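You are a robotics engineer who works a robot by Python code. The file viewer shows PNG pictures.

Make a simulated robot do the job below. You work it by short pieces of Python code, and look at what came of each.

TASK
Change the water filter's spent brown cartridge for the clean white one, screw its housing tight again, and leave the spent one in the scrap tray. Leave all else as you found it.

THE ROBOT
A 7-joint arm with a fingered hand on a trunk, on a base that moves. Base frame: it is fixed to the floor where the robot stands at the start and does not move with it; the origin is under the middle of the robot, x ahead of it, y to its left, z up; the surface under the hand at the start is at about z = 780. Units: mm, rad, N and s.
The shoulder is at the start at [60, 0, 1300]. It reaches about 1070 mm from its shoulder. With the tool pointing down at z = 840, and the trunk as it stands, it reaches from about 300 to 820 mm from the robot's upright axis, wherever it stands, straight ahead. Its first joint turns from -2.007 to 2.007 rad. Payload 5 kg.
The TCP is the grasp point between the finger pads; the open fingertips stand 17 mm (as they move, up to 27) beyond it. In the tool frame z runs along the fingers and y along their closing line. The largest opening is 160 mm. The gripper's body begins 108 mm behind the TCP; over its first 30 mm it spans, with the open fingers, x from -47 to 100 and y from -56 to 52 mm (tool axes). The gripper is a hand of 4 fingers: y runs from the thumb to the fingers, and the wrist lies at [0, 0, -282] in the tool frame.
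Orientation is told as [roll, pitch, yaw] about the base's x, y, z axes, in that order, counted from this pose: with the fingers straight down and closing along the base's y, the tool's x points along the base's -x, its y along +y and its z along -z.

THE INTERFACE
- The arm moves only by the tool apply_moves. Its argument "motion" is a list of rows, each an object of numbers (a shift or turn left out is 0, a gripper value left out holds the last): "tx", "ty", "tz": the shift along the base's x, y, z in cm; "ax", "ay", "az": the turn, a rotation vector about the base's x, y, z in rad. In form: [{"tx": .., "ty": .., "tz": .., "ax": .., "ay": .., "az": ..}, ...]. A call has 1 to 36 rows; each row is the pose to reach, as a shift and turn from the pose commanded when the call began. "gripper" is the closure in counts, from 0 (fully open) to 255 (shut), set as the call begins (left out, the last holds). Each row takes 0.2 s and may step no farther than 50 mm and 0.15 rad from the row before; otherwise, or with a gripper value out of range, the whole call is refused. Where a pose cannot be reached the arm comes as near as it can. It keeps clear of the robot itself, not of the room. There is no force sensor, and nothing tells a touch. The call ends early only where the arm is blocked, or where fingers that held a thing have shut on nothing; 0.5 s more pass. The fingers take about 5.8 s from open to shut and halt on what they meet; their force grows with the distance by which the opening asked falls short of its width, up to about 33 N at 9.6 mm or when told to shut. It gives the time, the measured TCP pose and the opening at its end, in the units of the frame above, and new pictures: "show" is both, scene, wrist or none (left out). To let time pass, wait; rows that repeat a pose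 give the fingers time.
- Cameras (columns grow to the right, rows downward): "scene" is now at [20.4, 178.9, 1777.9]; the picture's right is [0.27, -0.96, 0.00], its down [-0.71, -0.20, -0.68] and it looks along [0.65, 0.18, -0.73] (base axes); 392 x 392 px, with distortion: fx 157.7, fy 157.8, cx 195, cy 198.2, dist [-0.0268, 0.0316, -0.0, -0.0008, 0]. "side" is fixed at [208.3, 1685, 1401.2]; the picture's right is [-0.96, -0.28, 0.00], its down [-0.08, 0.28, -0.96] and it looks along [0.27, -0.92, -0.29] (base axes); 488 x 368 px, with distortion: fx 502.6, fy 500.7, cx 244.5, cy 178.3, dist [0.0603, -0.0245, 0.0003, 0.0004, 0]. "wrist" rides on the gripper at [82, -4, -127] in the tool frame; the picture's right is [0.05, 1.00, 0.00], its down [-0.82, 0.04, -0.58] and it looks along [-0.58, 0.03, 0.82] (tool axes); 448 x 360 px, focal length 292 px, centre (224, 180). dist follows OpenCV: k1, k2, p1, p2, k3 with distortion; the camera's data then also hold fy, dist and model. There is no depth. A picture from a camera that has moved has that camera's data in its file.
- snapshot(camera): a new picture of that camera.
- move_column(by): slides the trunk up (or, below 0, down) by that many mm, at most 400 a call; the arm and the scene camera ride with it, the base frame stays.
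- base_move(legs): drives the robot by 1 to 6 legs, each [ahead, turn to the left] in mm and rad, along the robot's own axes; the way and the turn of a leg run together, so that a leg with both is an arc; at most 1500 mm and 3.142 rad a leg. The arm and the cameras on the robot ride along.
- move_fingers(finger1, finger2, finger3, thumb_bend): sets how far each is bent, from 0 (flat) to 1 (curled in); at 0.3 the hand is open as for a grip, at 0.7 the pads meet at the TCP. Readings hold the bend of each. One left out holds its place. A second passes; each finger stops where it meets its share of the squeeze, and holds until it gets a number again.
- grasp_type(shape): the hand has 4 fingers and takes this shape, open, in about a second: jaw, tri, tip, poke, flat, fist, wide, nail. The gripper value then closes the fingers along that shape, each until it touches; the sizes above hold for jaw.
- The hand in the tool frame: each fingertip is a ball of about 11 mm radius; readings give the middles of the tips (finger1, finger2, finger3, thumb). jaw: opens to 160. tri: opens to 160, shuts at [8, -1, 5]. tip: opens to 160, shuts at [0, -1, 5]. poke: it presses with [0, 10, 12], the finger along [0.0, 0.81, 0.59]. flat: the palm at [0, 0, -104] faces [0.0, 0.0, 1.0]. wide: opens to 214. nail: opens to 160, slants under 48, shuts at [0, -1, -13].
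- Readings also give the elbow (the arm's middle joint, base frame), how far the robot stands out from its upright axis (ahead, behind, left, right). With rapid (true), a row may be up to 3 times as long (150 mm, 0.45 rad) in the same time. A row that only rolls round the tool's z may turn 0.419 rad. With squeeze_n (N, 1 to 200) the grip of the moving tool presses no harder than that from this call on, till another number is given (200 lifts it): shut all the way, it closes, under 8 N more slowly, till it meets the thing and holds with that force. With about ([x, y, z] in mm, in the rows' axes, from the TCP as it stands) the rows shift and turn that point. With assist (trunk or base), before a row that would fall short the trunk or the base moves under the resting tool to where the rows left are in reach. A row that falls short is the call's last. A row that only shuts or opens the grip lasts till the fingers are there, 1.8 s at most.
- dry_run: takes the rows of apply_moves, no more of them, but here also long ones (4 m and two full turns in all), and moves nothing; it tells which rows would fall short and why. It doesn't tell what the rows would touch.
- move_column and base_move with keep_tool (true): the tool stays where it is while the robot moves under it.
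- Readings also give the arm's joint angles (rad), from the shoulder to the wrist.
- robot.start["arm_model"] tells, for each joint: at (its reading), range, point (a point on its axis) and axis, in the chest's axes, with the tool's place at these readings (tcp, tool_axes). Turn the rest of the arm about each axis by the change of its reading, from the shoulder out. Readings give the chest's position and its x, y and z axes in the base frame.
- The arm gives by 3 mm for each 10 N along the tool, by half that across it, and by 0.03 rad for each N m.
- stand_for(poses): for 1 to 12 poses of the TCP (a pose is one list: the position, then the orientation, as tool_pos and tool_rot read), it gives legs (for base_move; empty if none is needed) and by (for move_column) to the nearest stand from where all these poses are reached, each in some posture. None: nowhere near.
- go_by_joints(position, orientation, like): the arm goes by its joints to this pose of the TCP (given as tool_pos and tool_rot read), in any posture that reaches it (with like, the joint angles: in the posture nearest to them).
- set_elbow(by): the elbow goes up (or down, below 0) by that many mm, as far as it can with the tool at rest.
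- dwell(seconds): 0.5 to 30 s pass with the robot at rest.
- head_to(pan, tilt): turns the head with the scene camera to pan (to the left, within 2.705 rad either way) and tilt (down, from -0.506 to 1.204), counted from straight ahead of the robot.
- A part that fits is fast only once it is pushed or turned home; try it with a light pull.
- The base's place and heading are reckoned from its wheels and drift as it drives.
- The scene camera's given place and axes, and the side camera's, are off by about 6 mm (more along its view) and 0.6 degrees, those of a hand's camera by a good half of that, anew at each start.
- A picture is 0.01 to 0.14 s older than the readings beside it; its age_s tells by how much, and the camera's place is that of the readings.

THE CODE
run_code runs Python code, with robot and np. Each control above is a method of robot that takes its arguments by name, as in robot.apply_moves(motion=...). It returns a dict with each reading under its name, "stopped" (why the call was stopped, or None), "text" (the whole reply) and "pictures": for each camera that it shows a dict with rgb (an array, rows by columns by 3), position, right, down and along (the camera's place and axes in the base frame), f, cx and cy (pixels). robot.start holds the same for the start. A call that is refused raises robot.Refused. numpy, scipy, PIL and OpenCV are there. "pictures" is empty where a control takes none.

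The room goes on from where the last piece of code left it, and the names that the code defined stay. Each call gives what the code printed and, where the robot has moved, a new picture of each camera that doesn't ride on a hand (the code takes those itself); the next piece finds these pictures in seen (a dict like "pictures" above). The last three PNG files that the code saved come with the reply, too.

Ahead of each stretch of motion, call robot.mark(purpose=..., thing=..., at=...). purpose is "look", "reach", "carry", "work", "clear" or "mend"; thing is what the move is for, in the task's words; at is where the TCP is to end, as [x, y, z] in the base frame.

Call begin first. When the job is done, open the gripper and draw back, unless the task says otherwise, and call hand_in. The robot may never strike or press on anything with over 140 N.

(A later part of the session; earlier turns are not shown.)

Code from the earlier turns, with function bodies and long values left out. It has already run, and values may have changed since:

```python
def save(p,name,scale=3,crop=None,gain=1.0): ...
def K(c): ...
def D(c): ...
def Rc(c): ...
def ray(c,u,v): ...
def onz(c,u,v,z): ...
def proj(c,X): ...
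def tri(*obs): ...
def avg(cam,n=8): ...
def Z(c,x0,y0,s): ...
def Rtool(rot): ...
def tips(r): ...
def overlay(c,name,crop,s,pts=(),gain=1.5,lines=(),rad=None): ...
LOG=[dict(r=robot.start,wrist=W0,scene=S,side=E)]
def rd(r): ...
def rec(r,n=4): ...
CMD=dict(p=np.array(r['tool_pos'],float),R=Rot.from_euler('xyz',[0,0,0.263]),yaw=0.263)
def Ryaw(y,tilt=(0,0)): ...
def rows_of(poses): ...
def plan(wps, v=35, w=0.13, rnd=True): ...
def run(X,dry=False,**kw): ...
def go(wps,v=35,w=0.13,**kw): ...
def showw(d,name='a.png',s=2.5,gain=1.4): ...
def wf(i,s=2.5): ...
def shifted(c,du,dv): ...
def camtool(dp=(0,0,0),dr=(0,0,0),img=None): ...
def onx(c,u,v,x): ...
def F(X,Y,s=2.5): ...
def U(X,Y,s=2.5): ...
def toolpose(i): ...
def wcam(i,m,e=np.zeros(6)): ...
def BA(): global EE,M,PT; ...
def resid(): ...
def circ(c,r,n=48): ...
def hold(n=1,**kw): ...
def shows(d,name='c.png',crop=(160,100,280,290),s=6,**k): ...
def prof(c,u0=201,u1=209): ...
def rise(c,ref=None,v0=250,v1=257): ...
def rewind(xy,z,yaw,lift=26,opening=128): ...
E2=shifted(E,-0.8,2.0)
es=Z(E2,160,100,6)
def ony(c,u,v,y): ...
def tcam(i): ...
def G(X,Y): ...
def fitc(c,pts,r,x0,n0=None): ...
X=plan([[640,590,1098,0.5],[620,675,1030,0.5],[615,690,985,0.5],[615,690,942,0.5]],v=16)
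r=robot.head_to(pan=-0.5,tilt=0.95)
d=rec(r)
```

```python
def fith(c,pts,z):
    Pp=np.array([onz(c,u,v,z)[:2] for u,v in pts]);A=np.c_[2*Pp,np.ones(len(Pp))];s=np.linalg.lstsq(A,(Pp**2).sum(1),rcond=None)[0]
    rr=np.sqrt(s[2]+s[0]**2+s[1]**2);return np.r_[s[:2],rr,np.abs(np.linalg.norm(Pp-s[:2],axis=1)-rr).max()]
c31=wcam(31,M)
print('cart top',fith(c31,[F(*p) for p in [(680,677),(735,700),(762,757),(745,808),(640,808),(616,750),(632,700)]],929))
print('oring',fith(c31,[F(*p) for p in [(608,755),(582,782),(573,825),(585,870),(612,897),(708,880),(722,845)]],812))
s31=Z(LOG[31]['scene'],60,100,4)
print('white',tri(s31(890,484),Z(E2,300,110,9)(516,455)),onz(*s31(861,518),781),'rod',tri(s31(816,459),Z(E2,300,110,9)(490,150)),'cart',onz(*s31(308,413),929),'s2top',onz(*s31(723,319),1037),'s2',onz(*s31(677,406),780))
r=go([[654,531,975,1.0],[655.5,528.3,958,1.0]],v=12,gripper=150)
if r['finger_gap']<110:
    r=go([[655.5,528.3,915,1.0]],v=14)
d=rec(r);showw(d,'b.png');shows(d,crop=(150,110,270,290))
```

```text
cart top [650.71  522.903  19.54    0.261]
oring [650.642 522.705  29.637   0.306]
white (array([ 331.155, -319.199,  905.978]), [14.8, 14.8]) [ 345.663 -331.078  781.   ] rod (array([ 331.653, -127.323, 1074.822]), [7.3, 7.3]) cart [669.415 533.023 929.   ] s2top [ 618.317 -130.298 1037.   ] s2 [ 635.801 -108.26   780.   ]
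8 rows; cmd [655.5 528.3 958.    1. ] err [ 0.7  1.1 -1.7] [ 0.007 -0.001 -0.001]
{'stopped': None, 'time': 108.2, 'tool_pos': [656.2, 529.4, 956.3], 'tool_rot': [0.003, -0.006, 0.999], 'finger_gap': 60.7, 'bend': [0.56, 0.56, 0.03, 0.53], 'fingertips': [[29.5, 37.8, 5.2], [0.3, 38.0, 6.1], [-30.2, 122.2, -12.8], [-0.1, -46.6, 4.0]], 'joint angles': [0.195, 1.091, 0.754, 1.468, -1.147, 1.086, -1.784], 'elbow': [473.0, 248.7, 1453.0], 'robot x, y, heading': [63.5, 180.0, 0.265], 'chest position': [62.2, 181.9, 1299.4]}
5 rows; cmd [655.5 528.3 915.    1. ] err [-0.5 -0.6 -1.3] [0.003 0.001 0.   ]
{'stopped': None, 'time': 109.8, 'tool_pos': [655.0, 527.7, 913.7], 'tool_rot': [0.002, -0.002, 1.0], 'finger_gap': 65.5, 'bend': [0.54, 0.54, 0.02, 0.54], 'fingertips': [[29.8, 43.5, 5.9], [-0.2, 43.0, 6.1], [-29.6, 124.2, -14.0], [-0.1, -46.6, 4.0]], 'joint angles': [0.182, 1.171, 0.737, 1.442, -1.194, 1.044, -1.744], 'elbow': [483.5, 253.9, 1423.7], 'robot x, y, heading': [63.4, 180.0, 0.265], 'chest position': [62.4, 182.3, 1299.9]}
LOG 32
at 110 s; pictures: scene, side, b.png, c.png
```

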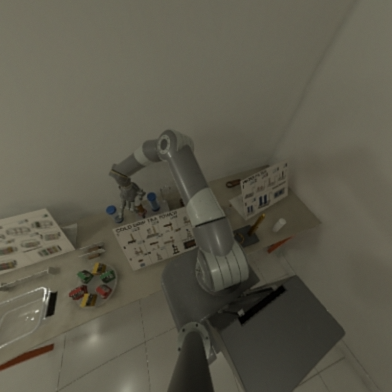

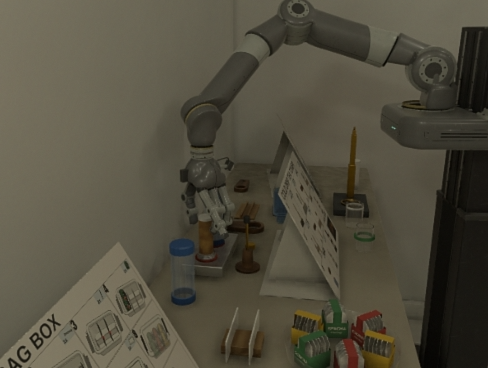

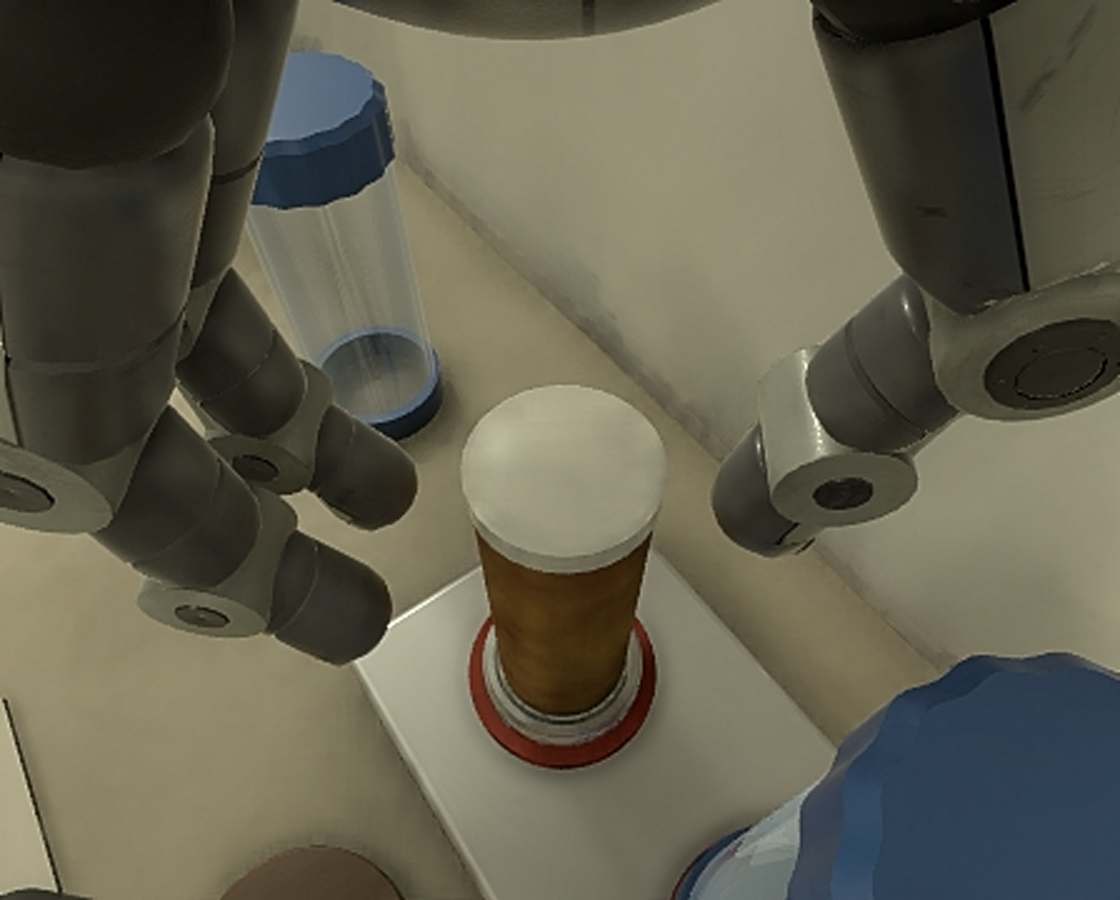

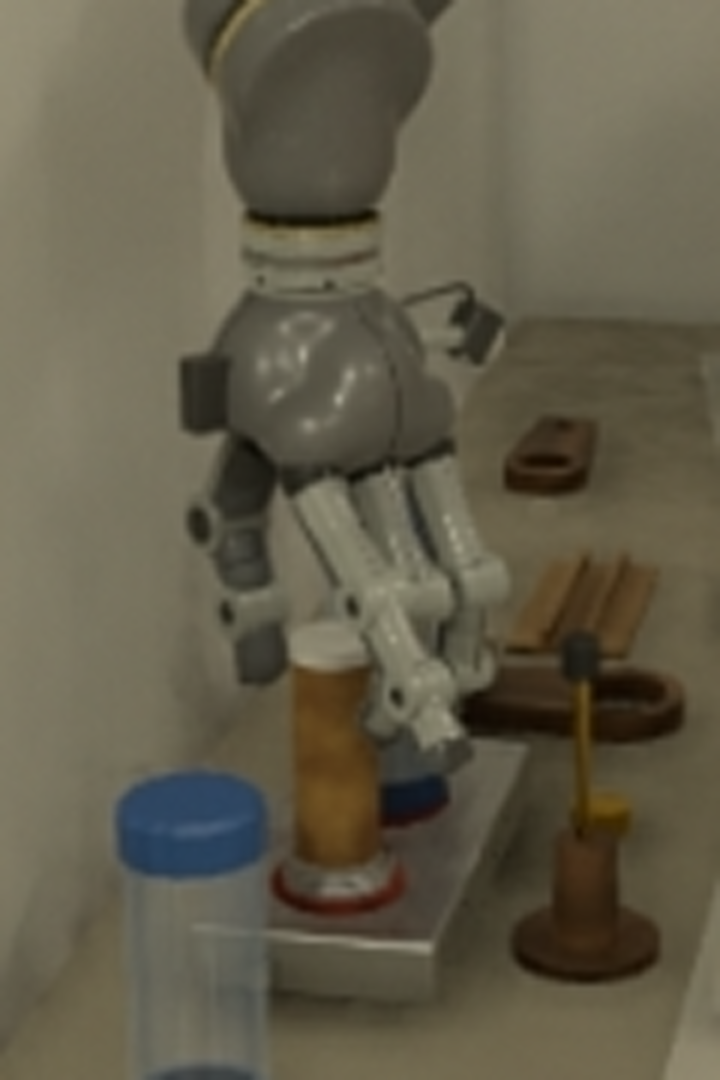

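```python
top32=[(563,385),(630,405),(665,465),(640,530),(565,557),(490,530),(462,468),(495,407)]
print(fith(tcam(32),[F(*p) for p in top32],-15),fith(tcam(32),[F(*p) for p in [(490,617),(471,675),(490,735),(562,769),(632,738),(656,675),(640,620)]],102))
r=hold(2,gripper=255)
d=rec(r);showw(d,'a.png')
```

```text
[ 8.686 -1.223 19.024  0.315] [ 7.659 -1.614 29.631  0.441]
2 rows; cmd [655.5 528.3 915.    1. ] err [ 0.4 -0.1 -1.1] [ 0.005  0.004 -0.003]
{'stopped': None, 'time': 113.4, 'tool_pos': [655.9, 528.2, 913.9], 'tool_rot': [0.006, -0.002, 0.997], 'finger_gap': 27.4, 'bend': [0.69, 0.63, 0.27, 0.62], 'fingertips': [[30.0, 14.6, 4.8], [-0.2, 25.7, 6.1], [-30.1, 95.3, 4.1], [0.3, -27.0, 3.2]], 'joint angles': [0.183, 1.173, 0.738, 1.438, -1.192, 1.045, -1.747], 'elbow': [483.5, 253.9, 1423.7], 'robot x, y, heading': [63.4, 180.0, 0.265], 'chest position': [62.6, 182.6, 1299.8]}
LOG 33
at 113 s; pictures: scene, side, a.png
```

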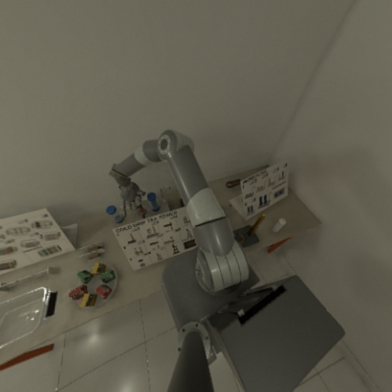

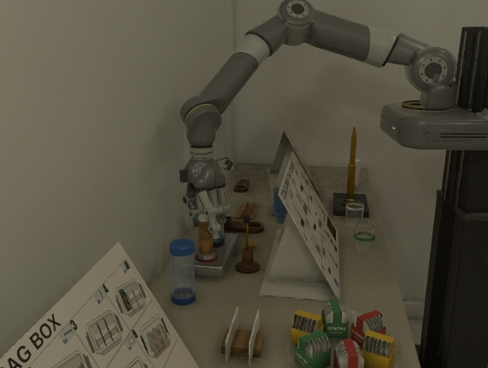

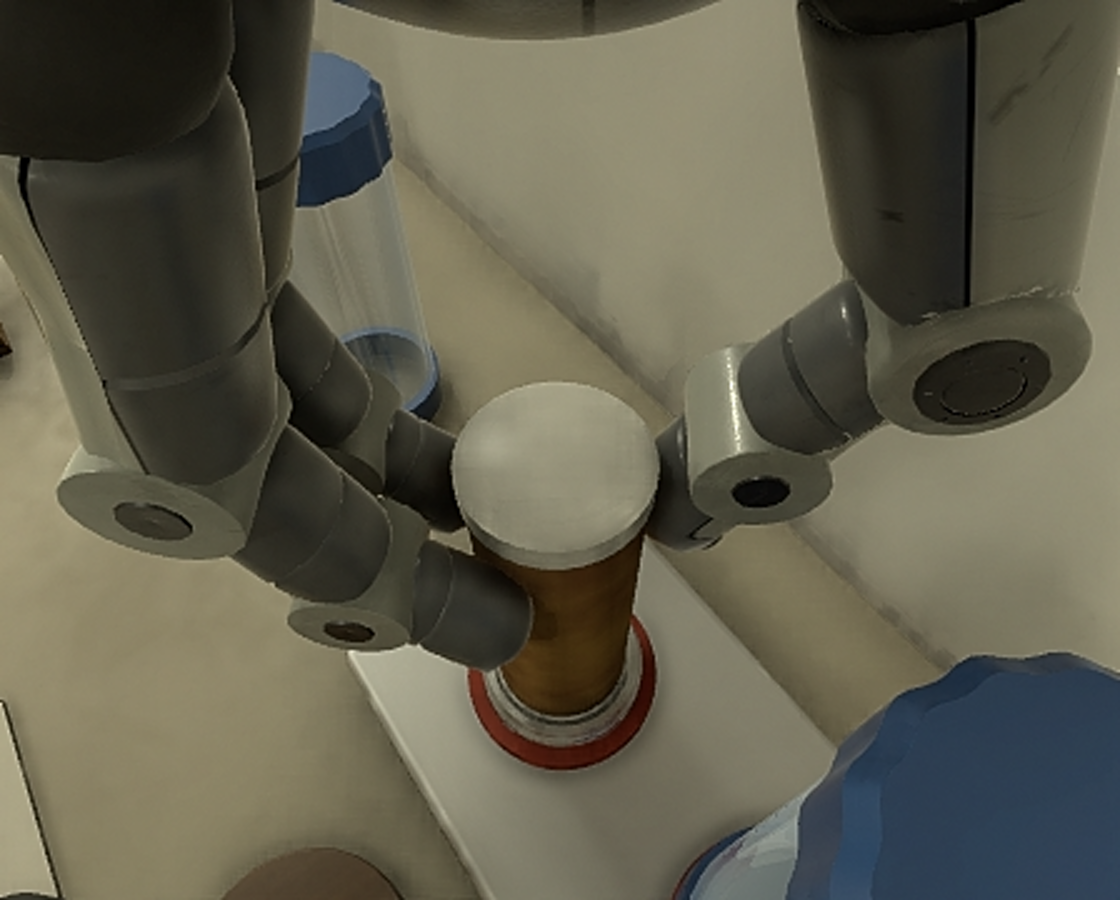

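```python
robot.mark(purpose='work',thing="spent brown cartridge (pull out of its socket)",at=[655.5,528.3,960])
r=run(np.array([[655.5,528.3,z,1.0] for z in (916.5,918.5,921,923)]))
d=rec(r);showw(d,'b.png');shows(d,crop=(150,110,270,290))
print('base rise',rise(d['side'],LOG[32]['side'],263,272))
```

```text
4 rows; cmd [655.5 528.3 923.    1. ] err [-0.1 -0.3 -0.2] [ 0.004  0.001 -0.002]
{'stopped': None, 'time': 115.5, 'tool_pos': [655.4, 528.0, 922.8], 'tool_rot': [0.003, -0.003, 0.998], 'finger_gap': 27.4, 'bend': [0.68, 0.63, 0.27, 0.62], 'fingertips': [[30.0, 14.8, 6.6], [0.3, 26.0, 4.6], [-30.3, 94.5, 4.7], [0.3, -27.0, 3.2]], 'joint angles': [0.187, 1.157, 0.742, 1.445, -1.185, 1.054, -1.754], 'elbow': [479.3, 253.0, 1427.9], 'robot x, y, heading': [63.5, 180.0, 0.265], 'chest position': [62.3, 182.3, 1299.9]}
LOG 34
base rise (np.float64(0.06), np.float64(0.6))
at 115 s; pictures: scene, side, b.png, c.png
```

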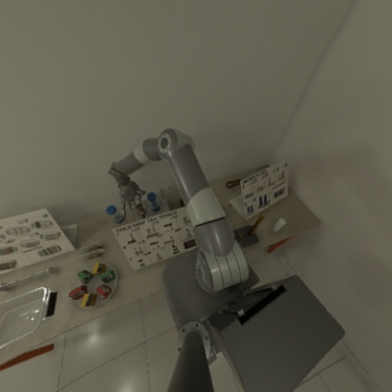

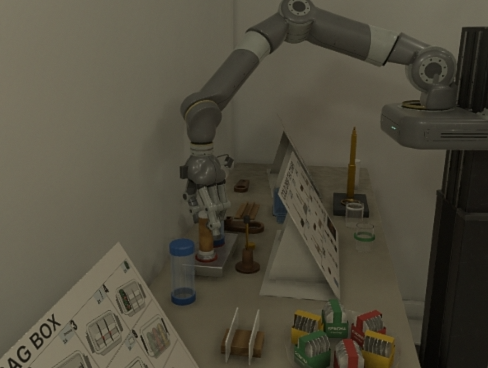

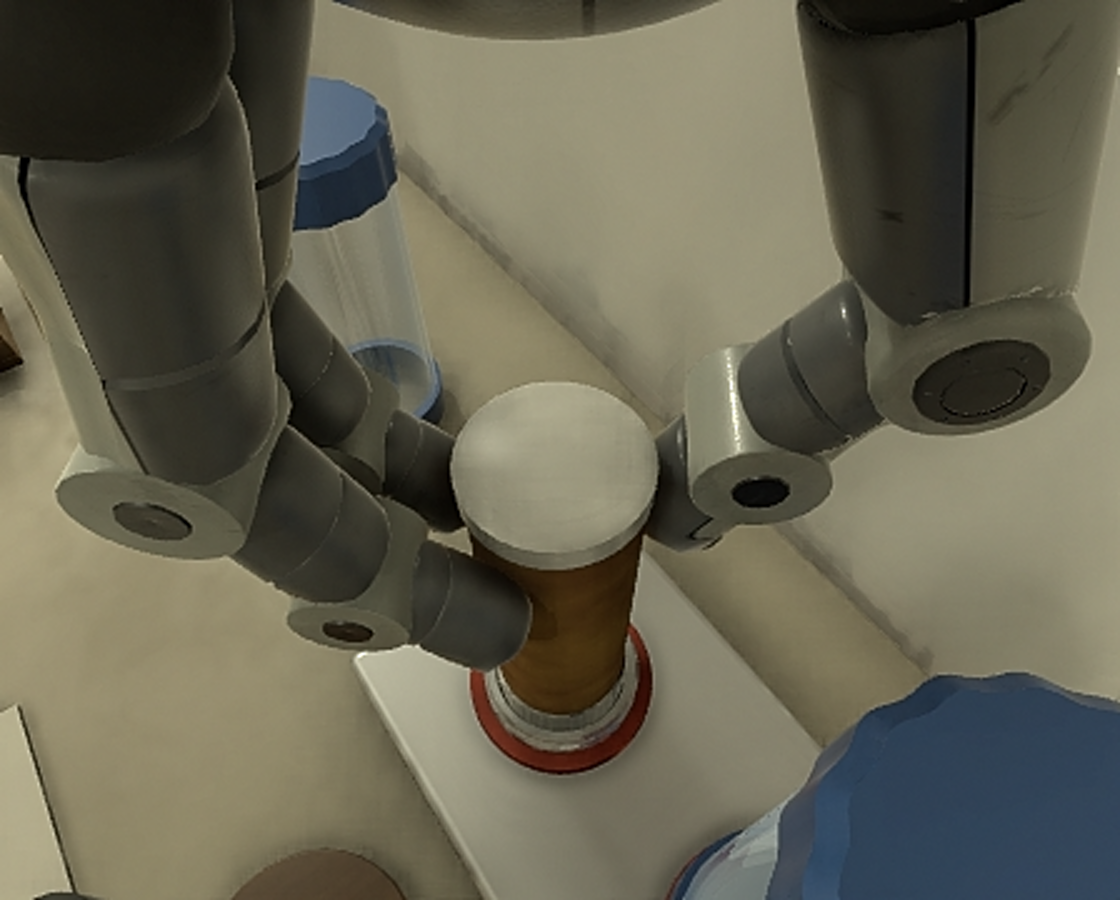

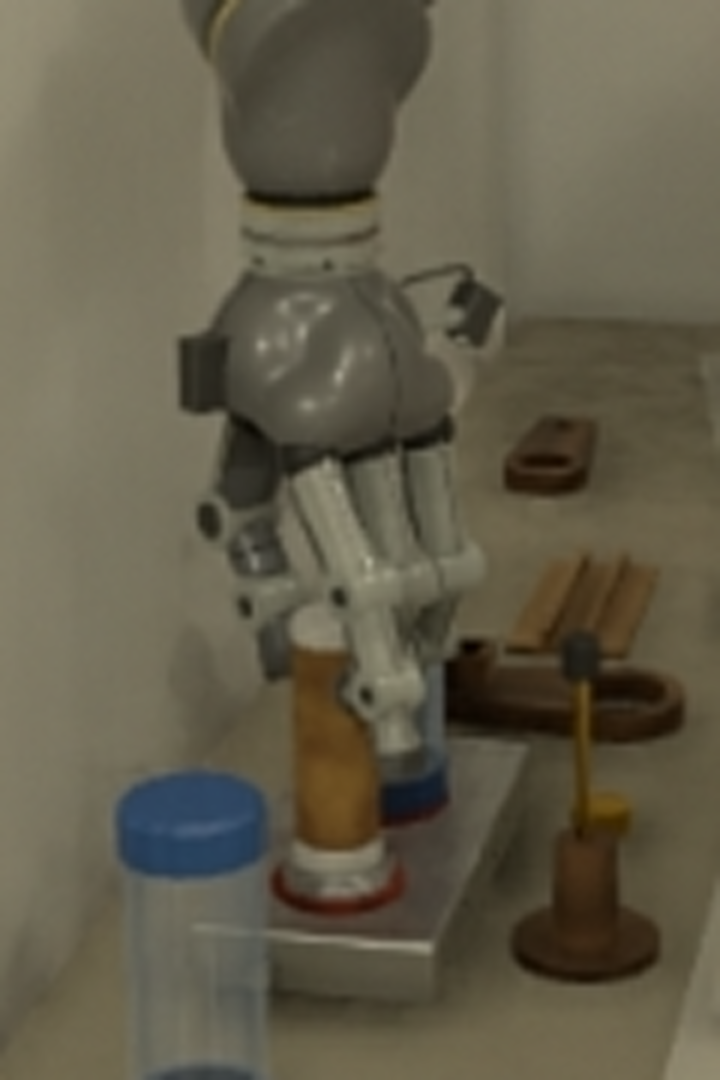

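```python
robot.mark(purpose='carry',thing="spent brown cartridge",at=[510,45,885])
r=run(np.array([[655.5,528.3,z,1.0] for z in (926,932,941,955,972,988,998)]))
d=rec(r);showw(d,'b.png');shows(d,crop=(150,110,270,290))
c0,c1,c4=wcam(0,M,EE[0]),wcam(1,M,EE[1]),wcam(4,M,EE[4])
print('far right',tri((c0,*U(658,262)),(c1,*F(481,697)),(c4,*F(407,85))),'far left',tri((c0,*U(838,254)),(c1,*F(331,706)),(c4,*F(452,140))))
for z in (810,815):print('near left',onz(c4,*F(631,83),z))
print('glass',tri((c0,*U(1038,230)),(c1,*F(186,738))))
save(LOG[4]['wrist']['rgb'][::-1,::-1],'a.png',8,(140,0,300,100),1.8)
```

```text
7 rows; cmd [655.5 528.3 998.    1. ] err [ 0.6 -0.4 -0.9] [ 0.003 -0.001 -0.002]
{'stopped': None, 'time': 117.8, 'tool_pos': [656.1, 527.9, 997.1], 'tool_rot': [0.001, -0.003, 0.998], 'finger_gap': 27.3, 'bend': [0.69, 0.63, 0.27, 0.62], 'fingertips': [[30.2, 14.1, 4.7], [0.3, 26.0, 4.6], [-30.3, 94.5, 4.7], [0.3, -27.0, 3.2]], 'joint angles': [0.213, 1.031, 0.785, 1.475, -1.127, 1.15, -1.826], 'elbow': [462.2, 245.4, 1475.5], 'robot x, y, heading': [63.4, 180.0, 0.265], 'chest position': [62.5, 182.4, 1299.9]}
LOG 35
far right (array([581.955,  -6.559, 808.079]), [1.0, 1.0, 0.7]) far left (array([571.123,  87.718, 810.252]), [1.3, 0.8, 0.8])
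near left [408.725  63.65  810.   ]
near left [413.024  72.008 815.   ]
glass (array([526.99 , 127.145, 900.393]), [0.5, 0.5])
at 118 s; pictures: scene, side, b.png, c.png, a.png
```

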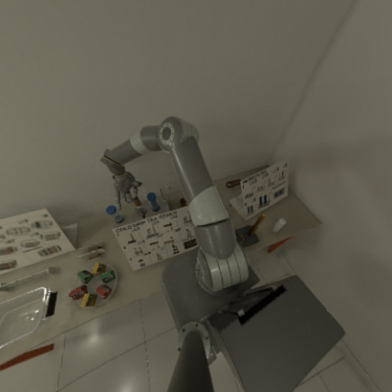

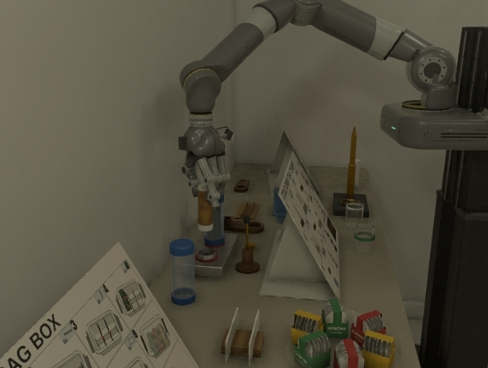

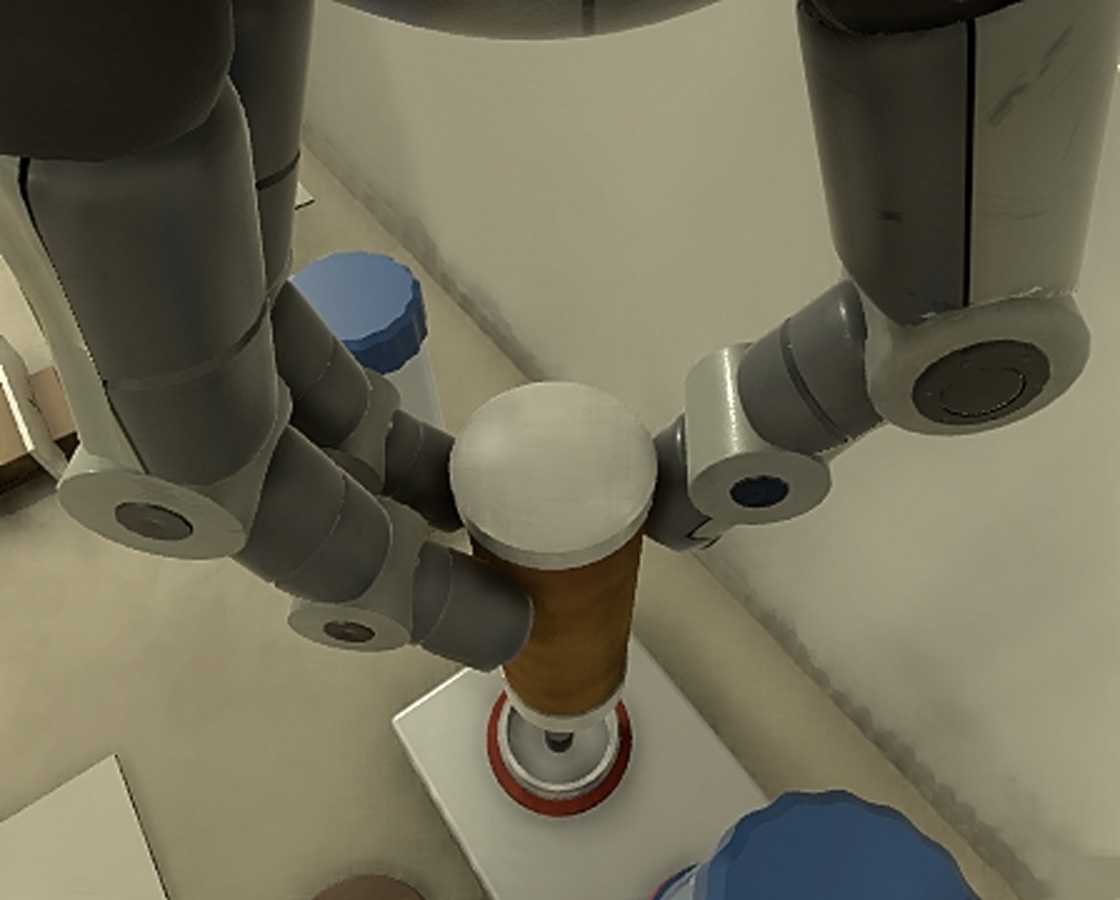

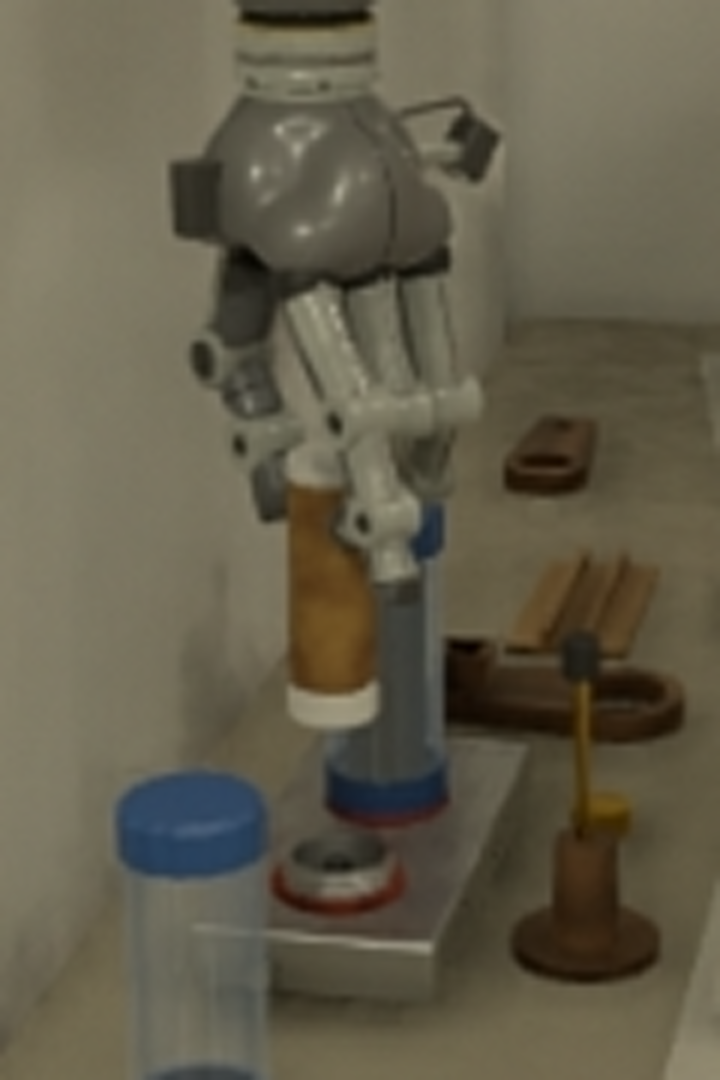

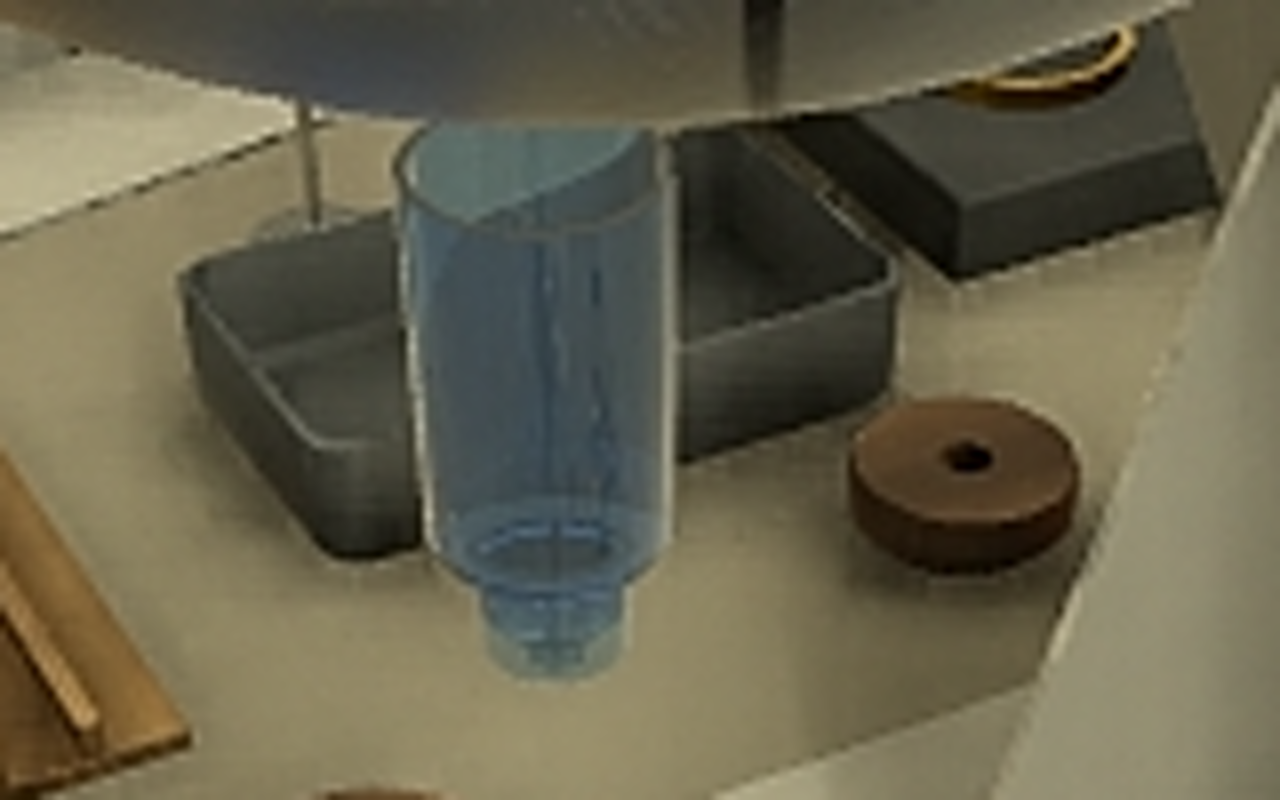

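```python
ez=Z(E2,150,110,6)
print('bottom',ony(*ez(333,728),521+19),'neck top',ony(*ez(340,852),521))
X=plan([[652,525,1075,1.0],[640,440,1105,1.0],[605,220,1105,0.96],[530,80,1080,0.92],[495,34,1010,0.9],[495,34,905,0.9]],v=32)
q=run(X,dry=True)['text'];print(len(X),q)
if q.startswith('every'):
    robot.mark(purpose='carry',thing="spent brown cartridge (to the scrap tray)",at=[495,34,885])
    r=run(X)
    d=rec(r);showw(d,'b.png');save(d['scene'],'c.png',4,(60,100,360,330),1.5)
```

```text
bottom [644.96  540.    897.007] neck top [650.208 521.    828.945]
25 every row is in reach
fingertips at the last pose, as now bent (base frame): [[466.0, 20.0, 899.0], [475.0, 51.0, 899.0], [441.0, 116.0, 899.0], [517.0, 18.0, 901.0]]
25 rows; cmd [495.   34.  905.    0.9] err [ 1.3 -0.8 -0.7] [0.003 0.003 0.001]
{'stopped': None, 'time': 123.1, 'tool_pos': [496.3, 33.2, 904.3], 'tool_rot': [0.004, -0.001, 0.901], 'finger_gap': 27.4, 'bend': [0.69, 0.63, 0.27, 0.62], 'fingertips': [[30.2, 14.1, 4.7], [0.3, 26.0, 4.6], [-30.3, 94.5, 4.7], [0.3, -27.0, 3.2]], 'joint angles': [1.189, 0.834, 0.557, 2.192, -1.264, 0.517, -2.037], 'elbow': [322.6, -37.0, 1531.1], 'robot x, y, heading': [63.4, 180.0, 0.265], 'chest position': [62.5, 182.2, 1299.6]}
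LOG 36
at 123 s; pictures: scene, side, b.png, c.png
```

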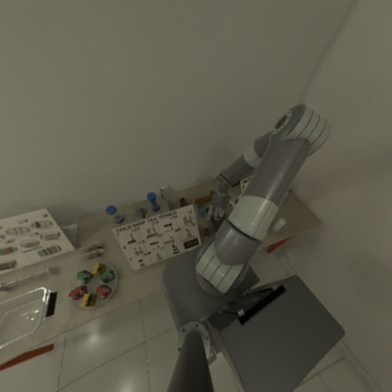

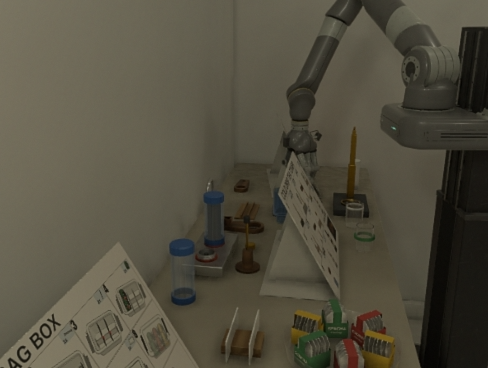

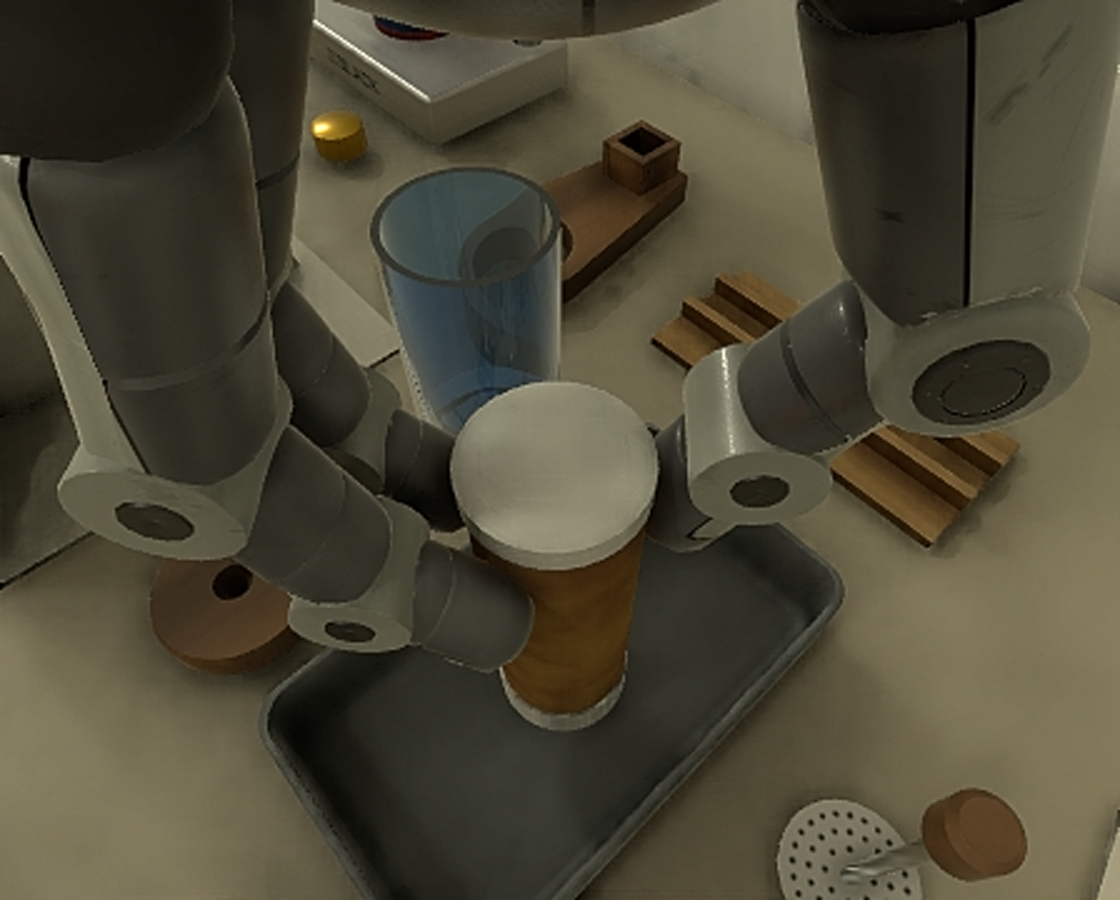

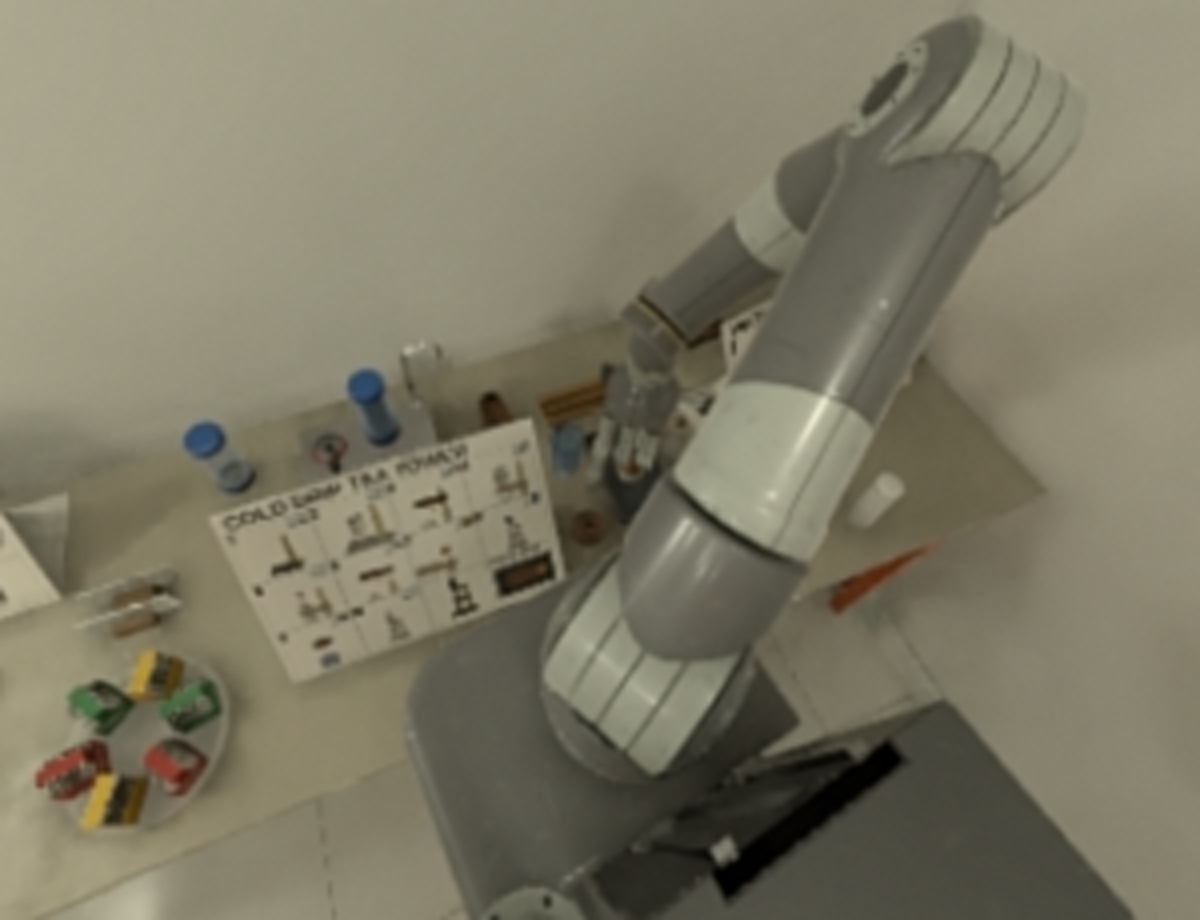

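```python
r=run(np.array([[495,34,z,0.9] for z in (900,894,889,885.5,883)]))
d=rec(r);showw(d,'b.png');print(toolpose(len(LOG)-2)[0],toolpose(len(LOG)-1)[0])
```

```text
5 rows; cmd [495.   34.  883.    0.9] err [ 1.3 -0.8  1.4] [0.002 0.003 0.003]
{'stopped': None, 'time': 124.4, 'tool_pos': [496.3, 33.2, 884.4], 'tool_rot': [0.004, 0.0, 0.903], 'finger_gap': 27.4, 'bend': [0.69, 0.63, 0.27, 0.62], 'fingertips': [[30.2, 14.1, 4.7], [-0.3, 24.9, 5.6], [-30.3, 94.5, 4.7], [0.3, -27.0, 3.2]], 'joint angles': [1.145, 0.873, 0.504, 2.176, -1.312, 0.476, -1.97], 'elbow': [336.5, -37.0, 1519.9], 'robot x, y, heading': [63.5, 180.0, 0.265], 'chest position': [62.1, 182.2, 1299.7]}
LOG 37
[495.747  33.341 904.389] [496.186  33.332 884.635]
at 124 s; pictures: scene, side, b.png
```

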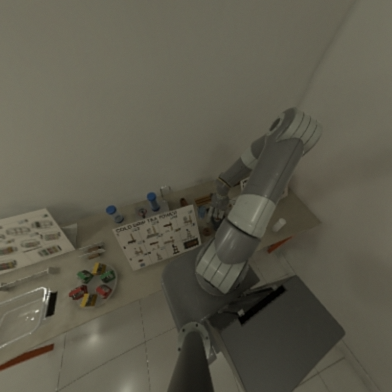

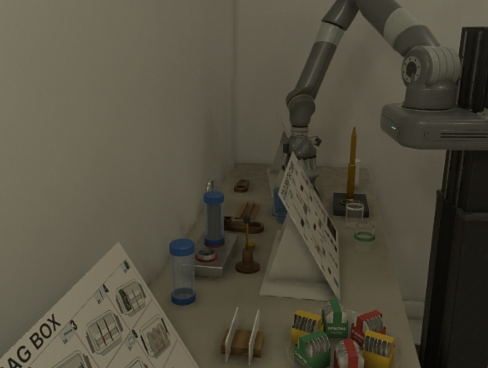

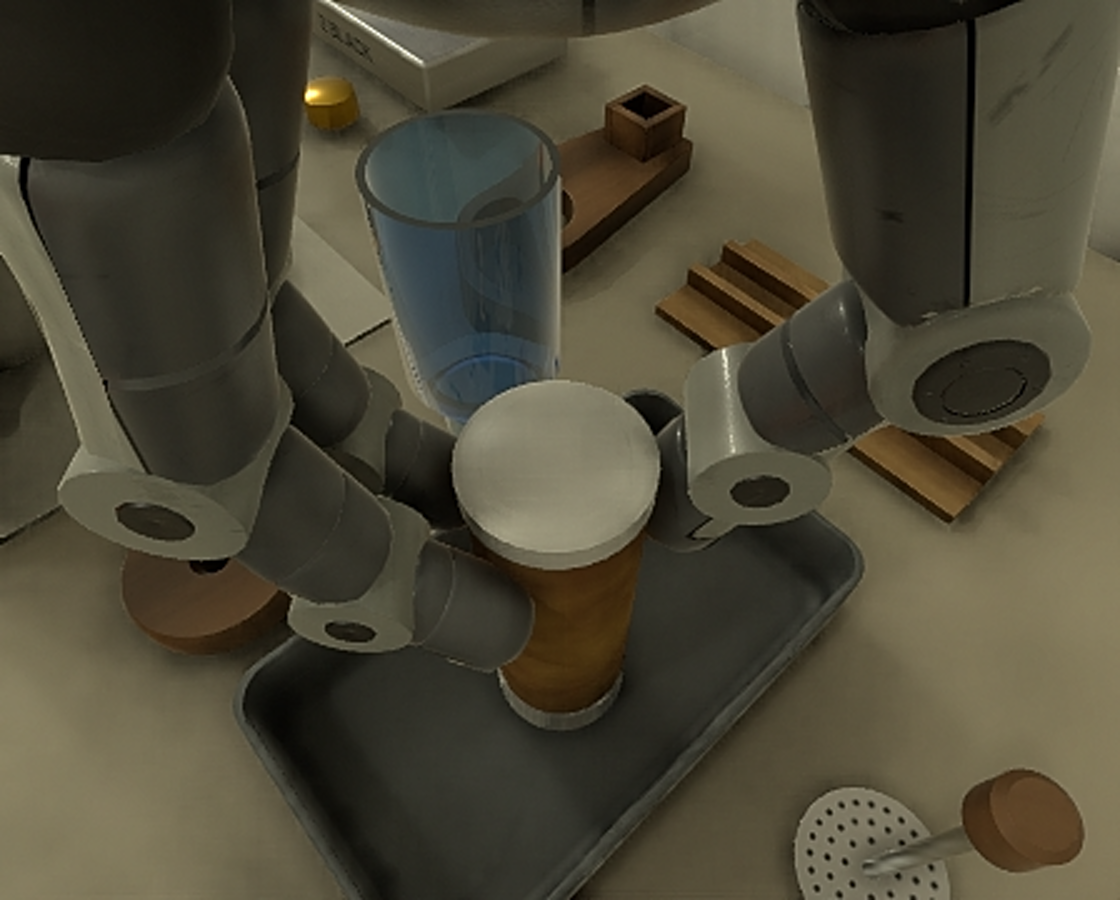

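```python
robot.mark(purpose='clear',thing="spent brown cartridge",at=[495,34,950])
r=hold(1,gripper=150)
X=plan([[495,34,960,0.9],[480,15,1075,0.7],[440,-90,1112,0.25],[355,-270,1108,-0.35],[328,-326,1040,-0.6],[327,-327,975,-0.6]],v=36,w=0.145)
q=run(X,dry=True)['text'];print(len(X),q)
if q.startswith('every') and r['finger_gap']>58:
    robot.mark(purpose='reach',thing="clean white cartridge",at=[327,-327,883])
    r=run(X)
    d=rec(r);showw(d,'b.png');save(d['scene'],'c.png',4,(60,100,360,330),1.5)
```

```text
1 rows; cmd [495.   34.  883.    0.9] err [ 1.5  0.2 -0.2] [0.002 0.003 0.003]
{'stopped': None, 'time': 126.0, 'tool_pos': [496.5, 34.2, 882.8], 'tool_rot': [0.004, 0.0, 0.903], 'finger_gap': 65.6, 'bend': [0.54, 0.53, 0.02, 0.54], 'fingertips': [[30.2, 42.7, 6.5], [-0.3, 43.6, 5.7], [-30.1, 124.2, -14.1], [-0.1, -45.9, 5.4]], 'joint angles': [1.141, 0.876, 0.499, 2.176, -1.316, 0.469, -1.963], 'elbow': [337.6, -35.2, 1519.7], 'robot x, y, heading': [63.4, 180.0, 0.265], 'chest position': [62.5, 182.2, 1299.6]}
21 every row is in reach
fingertips at the last pose, as now bent (base frame): [[327.0, -274.0, 968.0], [353.0, -290.0, 968.0], [422.0, -241.0, 989.0], [302.0, -364.0, 969.0]]
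21 rows; cmd [ 327.  -327.   975.    -0.6] err [ 0.5  0.  -1.1] [0.003 0.001 0.005]
{'stopped': None, 'time': 130.7, 'tool_pos': [327.5, -327.0, 973.9], 'tool_rot': [0.002, 0.003, -0.595], 'finger_gap': 65.6, 'bend': [0.54, 0.53, 0.02, 0.54], 'fingertips': [[30.2, 42.7, 6.5], [-0.3, 43.6, 5.7], [-30.1, 124.2, -14.1], [-0.1, -45.9, 5.4]], 'joint angles': [1.672, 0.796, 0.281, 1.728, -0.529, 0.777, -2.124], 'elbow': [178.1, -98.8, 1541.8], 'robot x, y, heading': [63.4, 180.0, 0.265], 'chest position': [62.4, 182.3, 1299.5]}
LOG 38
at 131 s; pictures: scene, side, b.png, c.png
```

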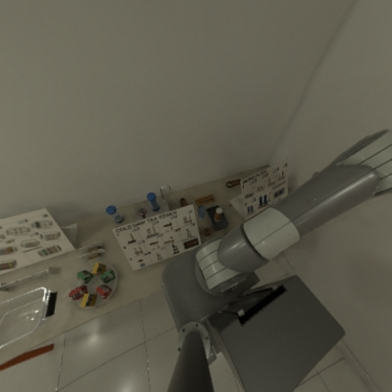

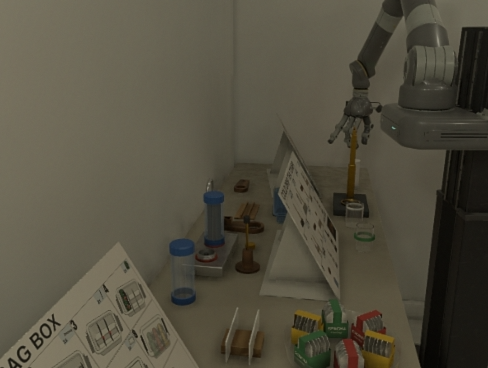

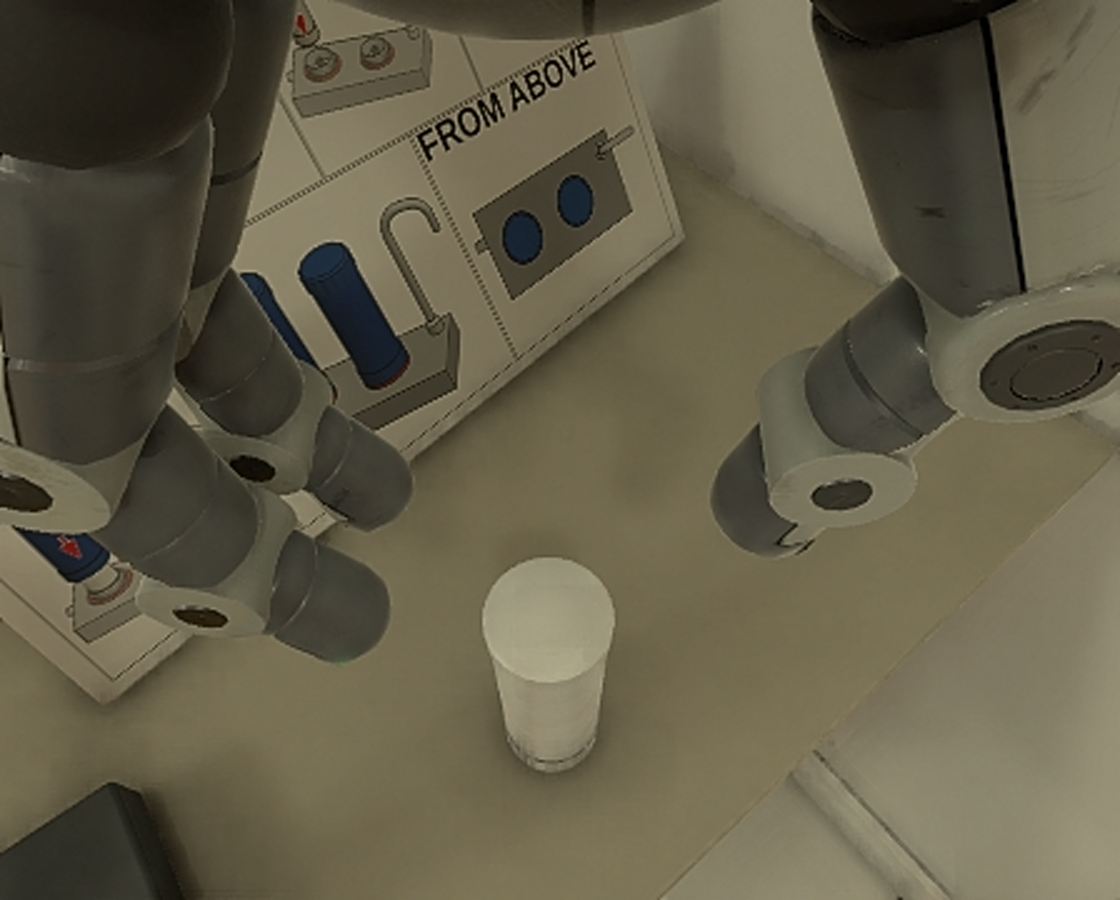

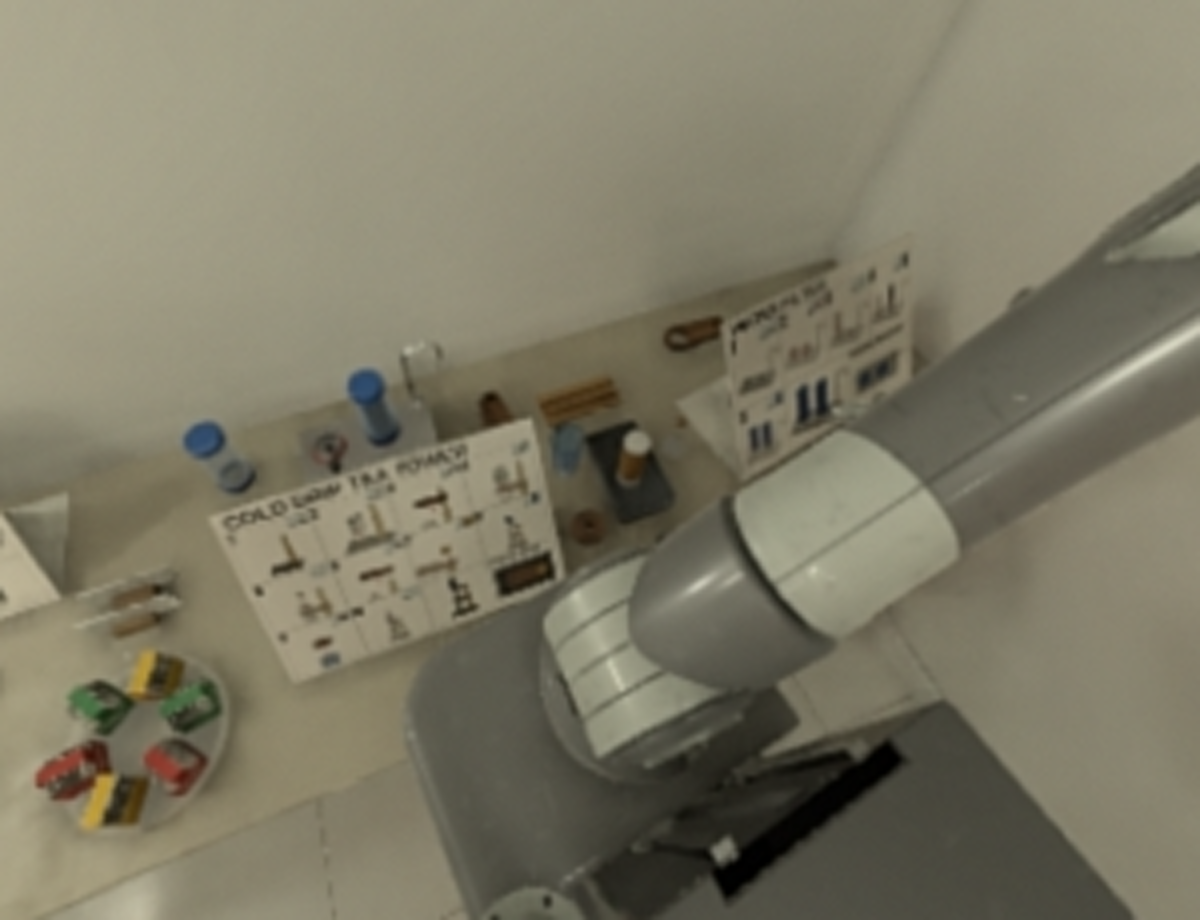

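```python
top38=[(549,558),(595,575),(615,620),(597,664),(549,683),(501,664),(483,620),(503,575)]
for z in (74,77,80): print(z,fith(tcam(38),[F(*p) for p in top38],z))
q=fith(tcam(38),[F(*p) for p in top38],77)
def ex(y): return np.array([-np.cos(y),-np.sin(y)])
def ey(y): return np.array([-np.sin(y),np.cos(y)])
xy=CMD['p'][:2]+(q[0]-8.2)*ex(-.6)+(q[1]+0.3)*ey(-.6);print(xy)
robot.mark(purpose='reach',thing="clean white cartridge",at=[float(xy[0]),float(xy[1]),881])
r=go([[*xy,935,-0.6],[*xy,881.5,-0.6]],v=20)
d=rec(r);showw(d,'b.png')
```

```text
74 [ 2.287  2.961 19.152  0.16 ]
77 [ 1.059  3.072 19.437  0.162]
80 [-0.169  3.183 19.722  0.164]
[ 334.798 -328.249]
7 rows; cmd [ 334.798 -328.249  881.5     -0.6  ] err [ 1.402 -0.251 -1.4  ] [0.003 0.001 0.005]
{'stopped': None, 'time': 132.4, 'tool_pos': [336.2, -328.5, 880.1], 'tool_rot': [0.002, 0.003, -0.595], 'finger_gap': 65.6, 'bend': [0.54, 0.53, 0.02, 0.54], 'fingertips': [[30.2, 42.7, 6.5], [-0.3, 43.6, 5.7], [-30.1, 124.2, -14.1], [-0.1, -45.9, 5.4]], 'joint angles': [1.62, 0.984, 0.229, 1.66, -0.538, 0.632, -2.037], 'elbow': [200.6, -136.8, 1479.8], 'robot x, y, heading': [63.5, 180.0, 0.265], 'chest position': [62.4, 182.0, 1299.5]}
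LOG 39
at 132 s; pictures: scene, side, b.png
```

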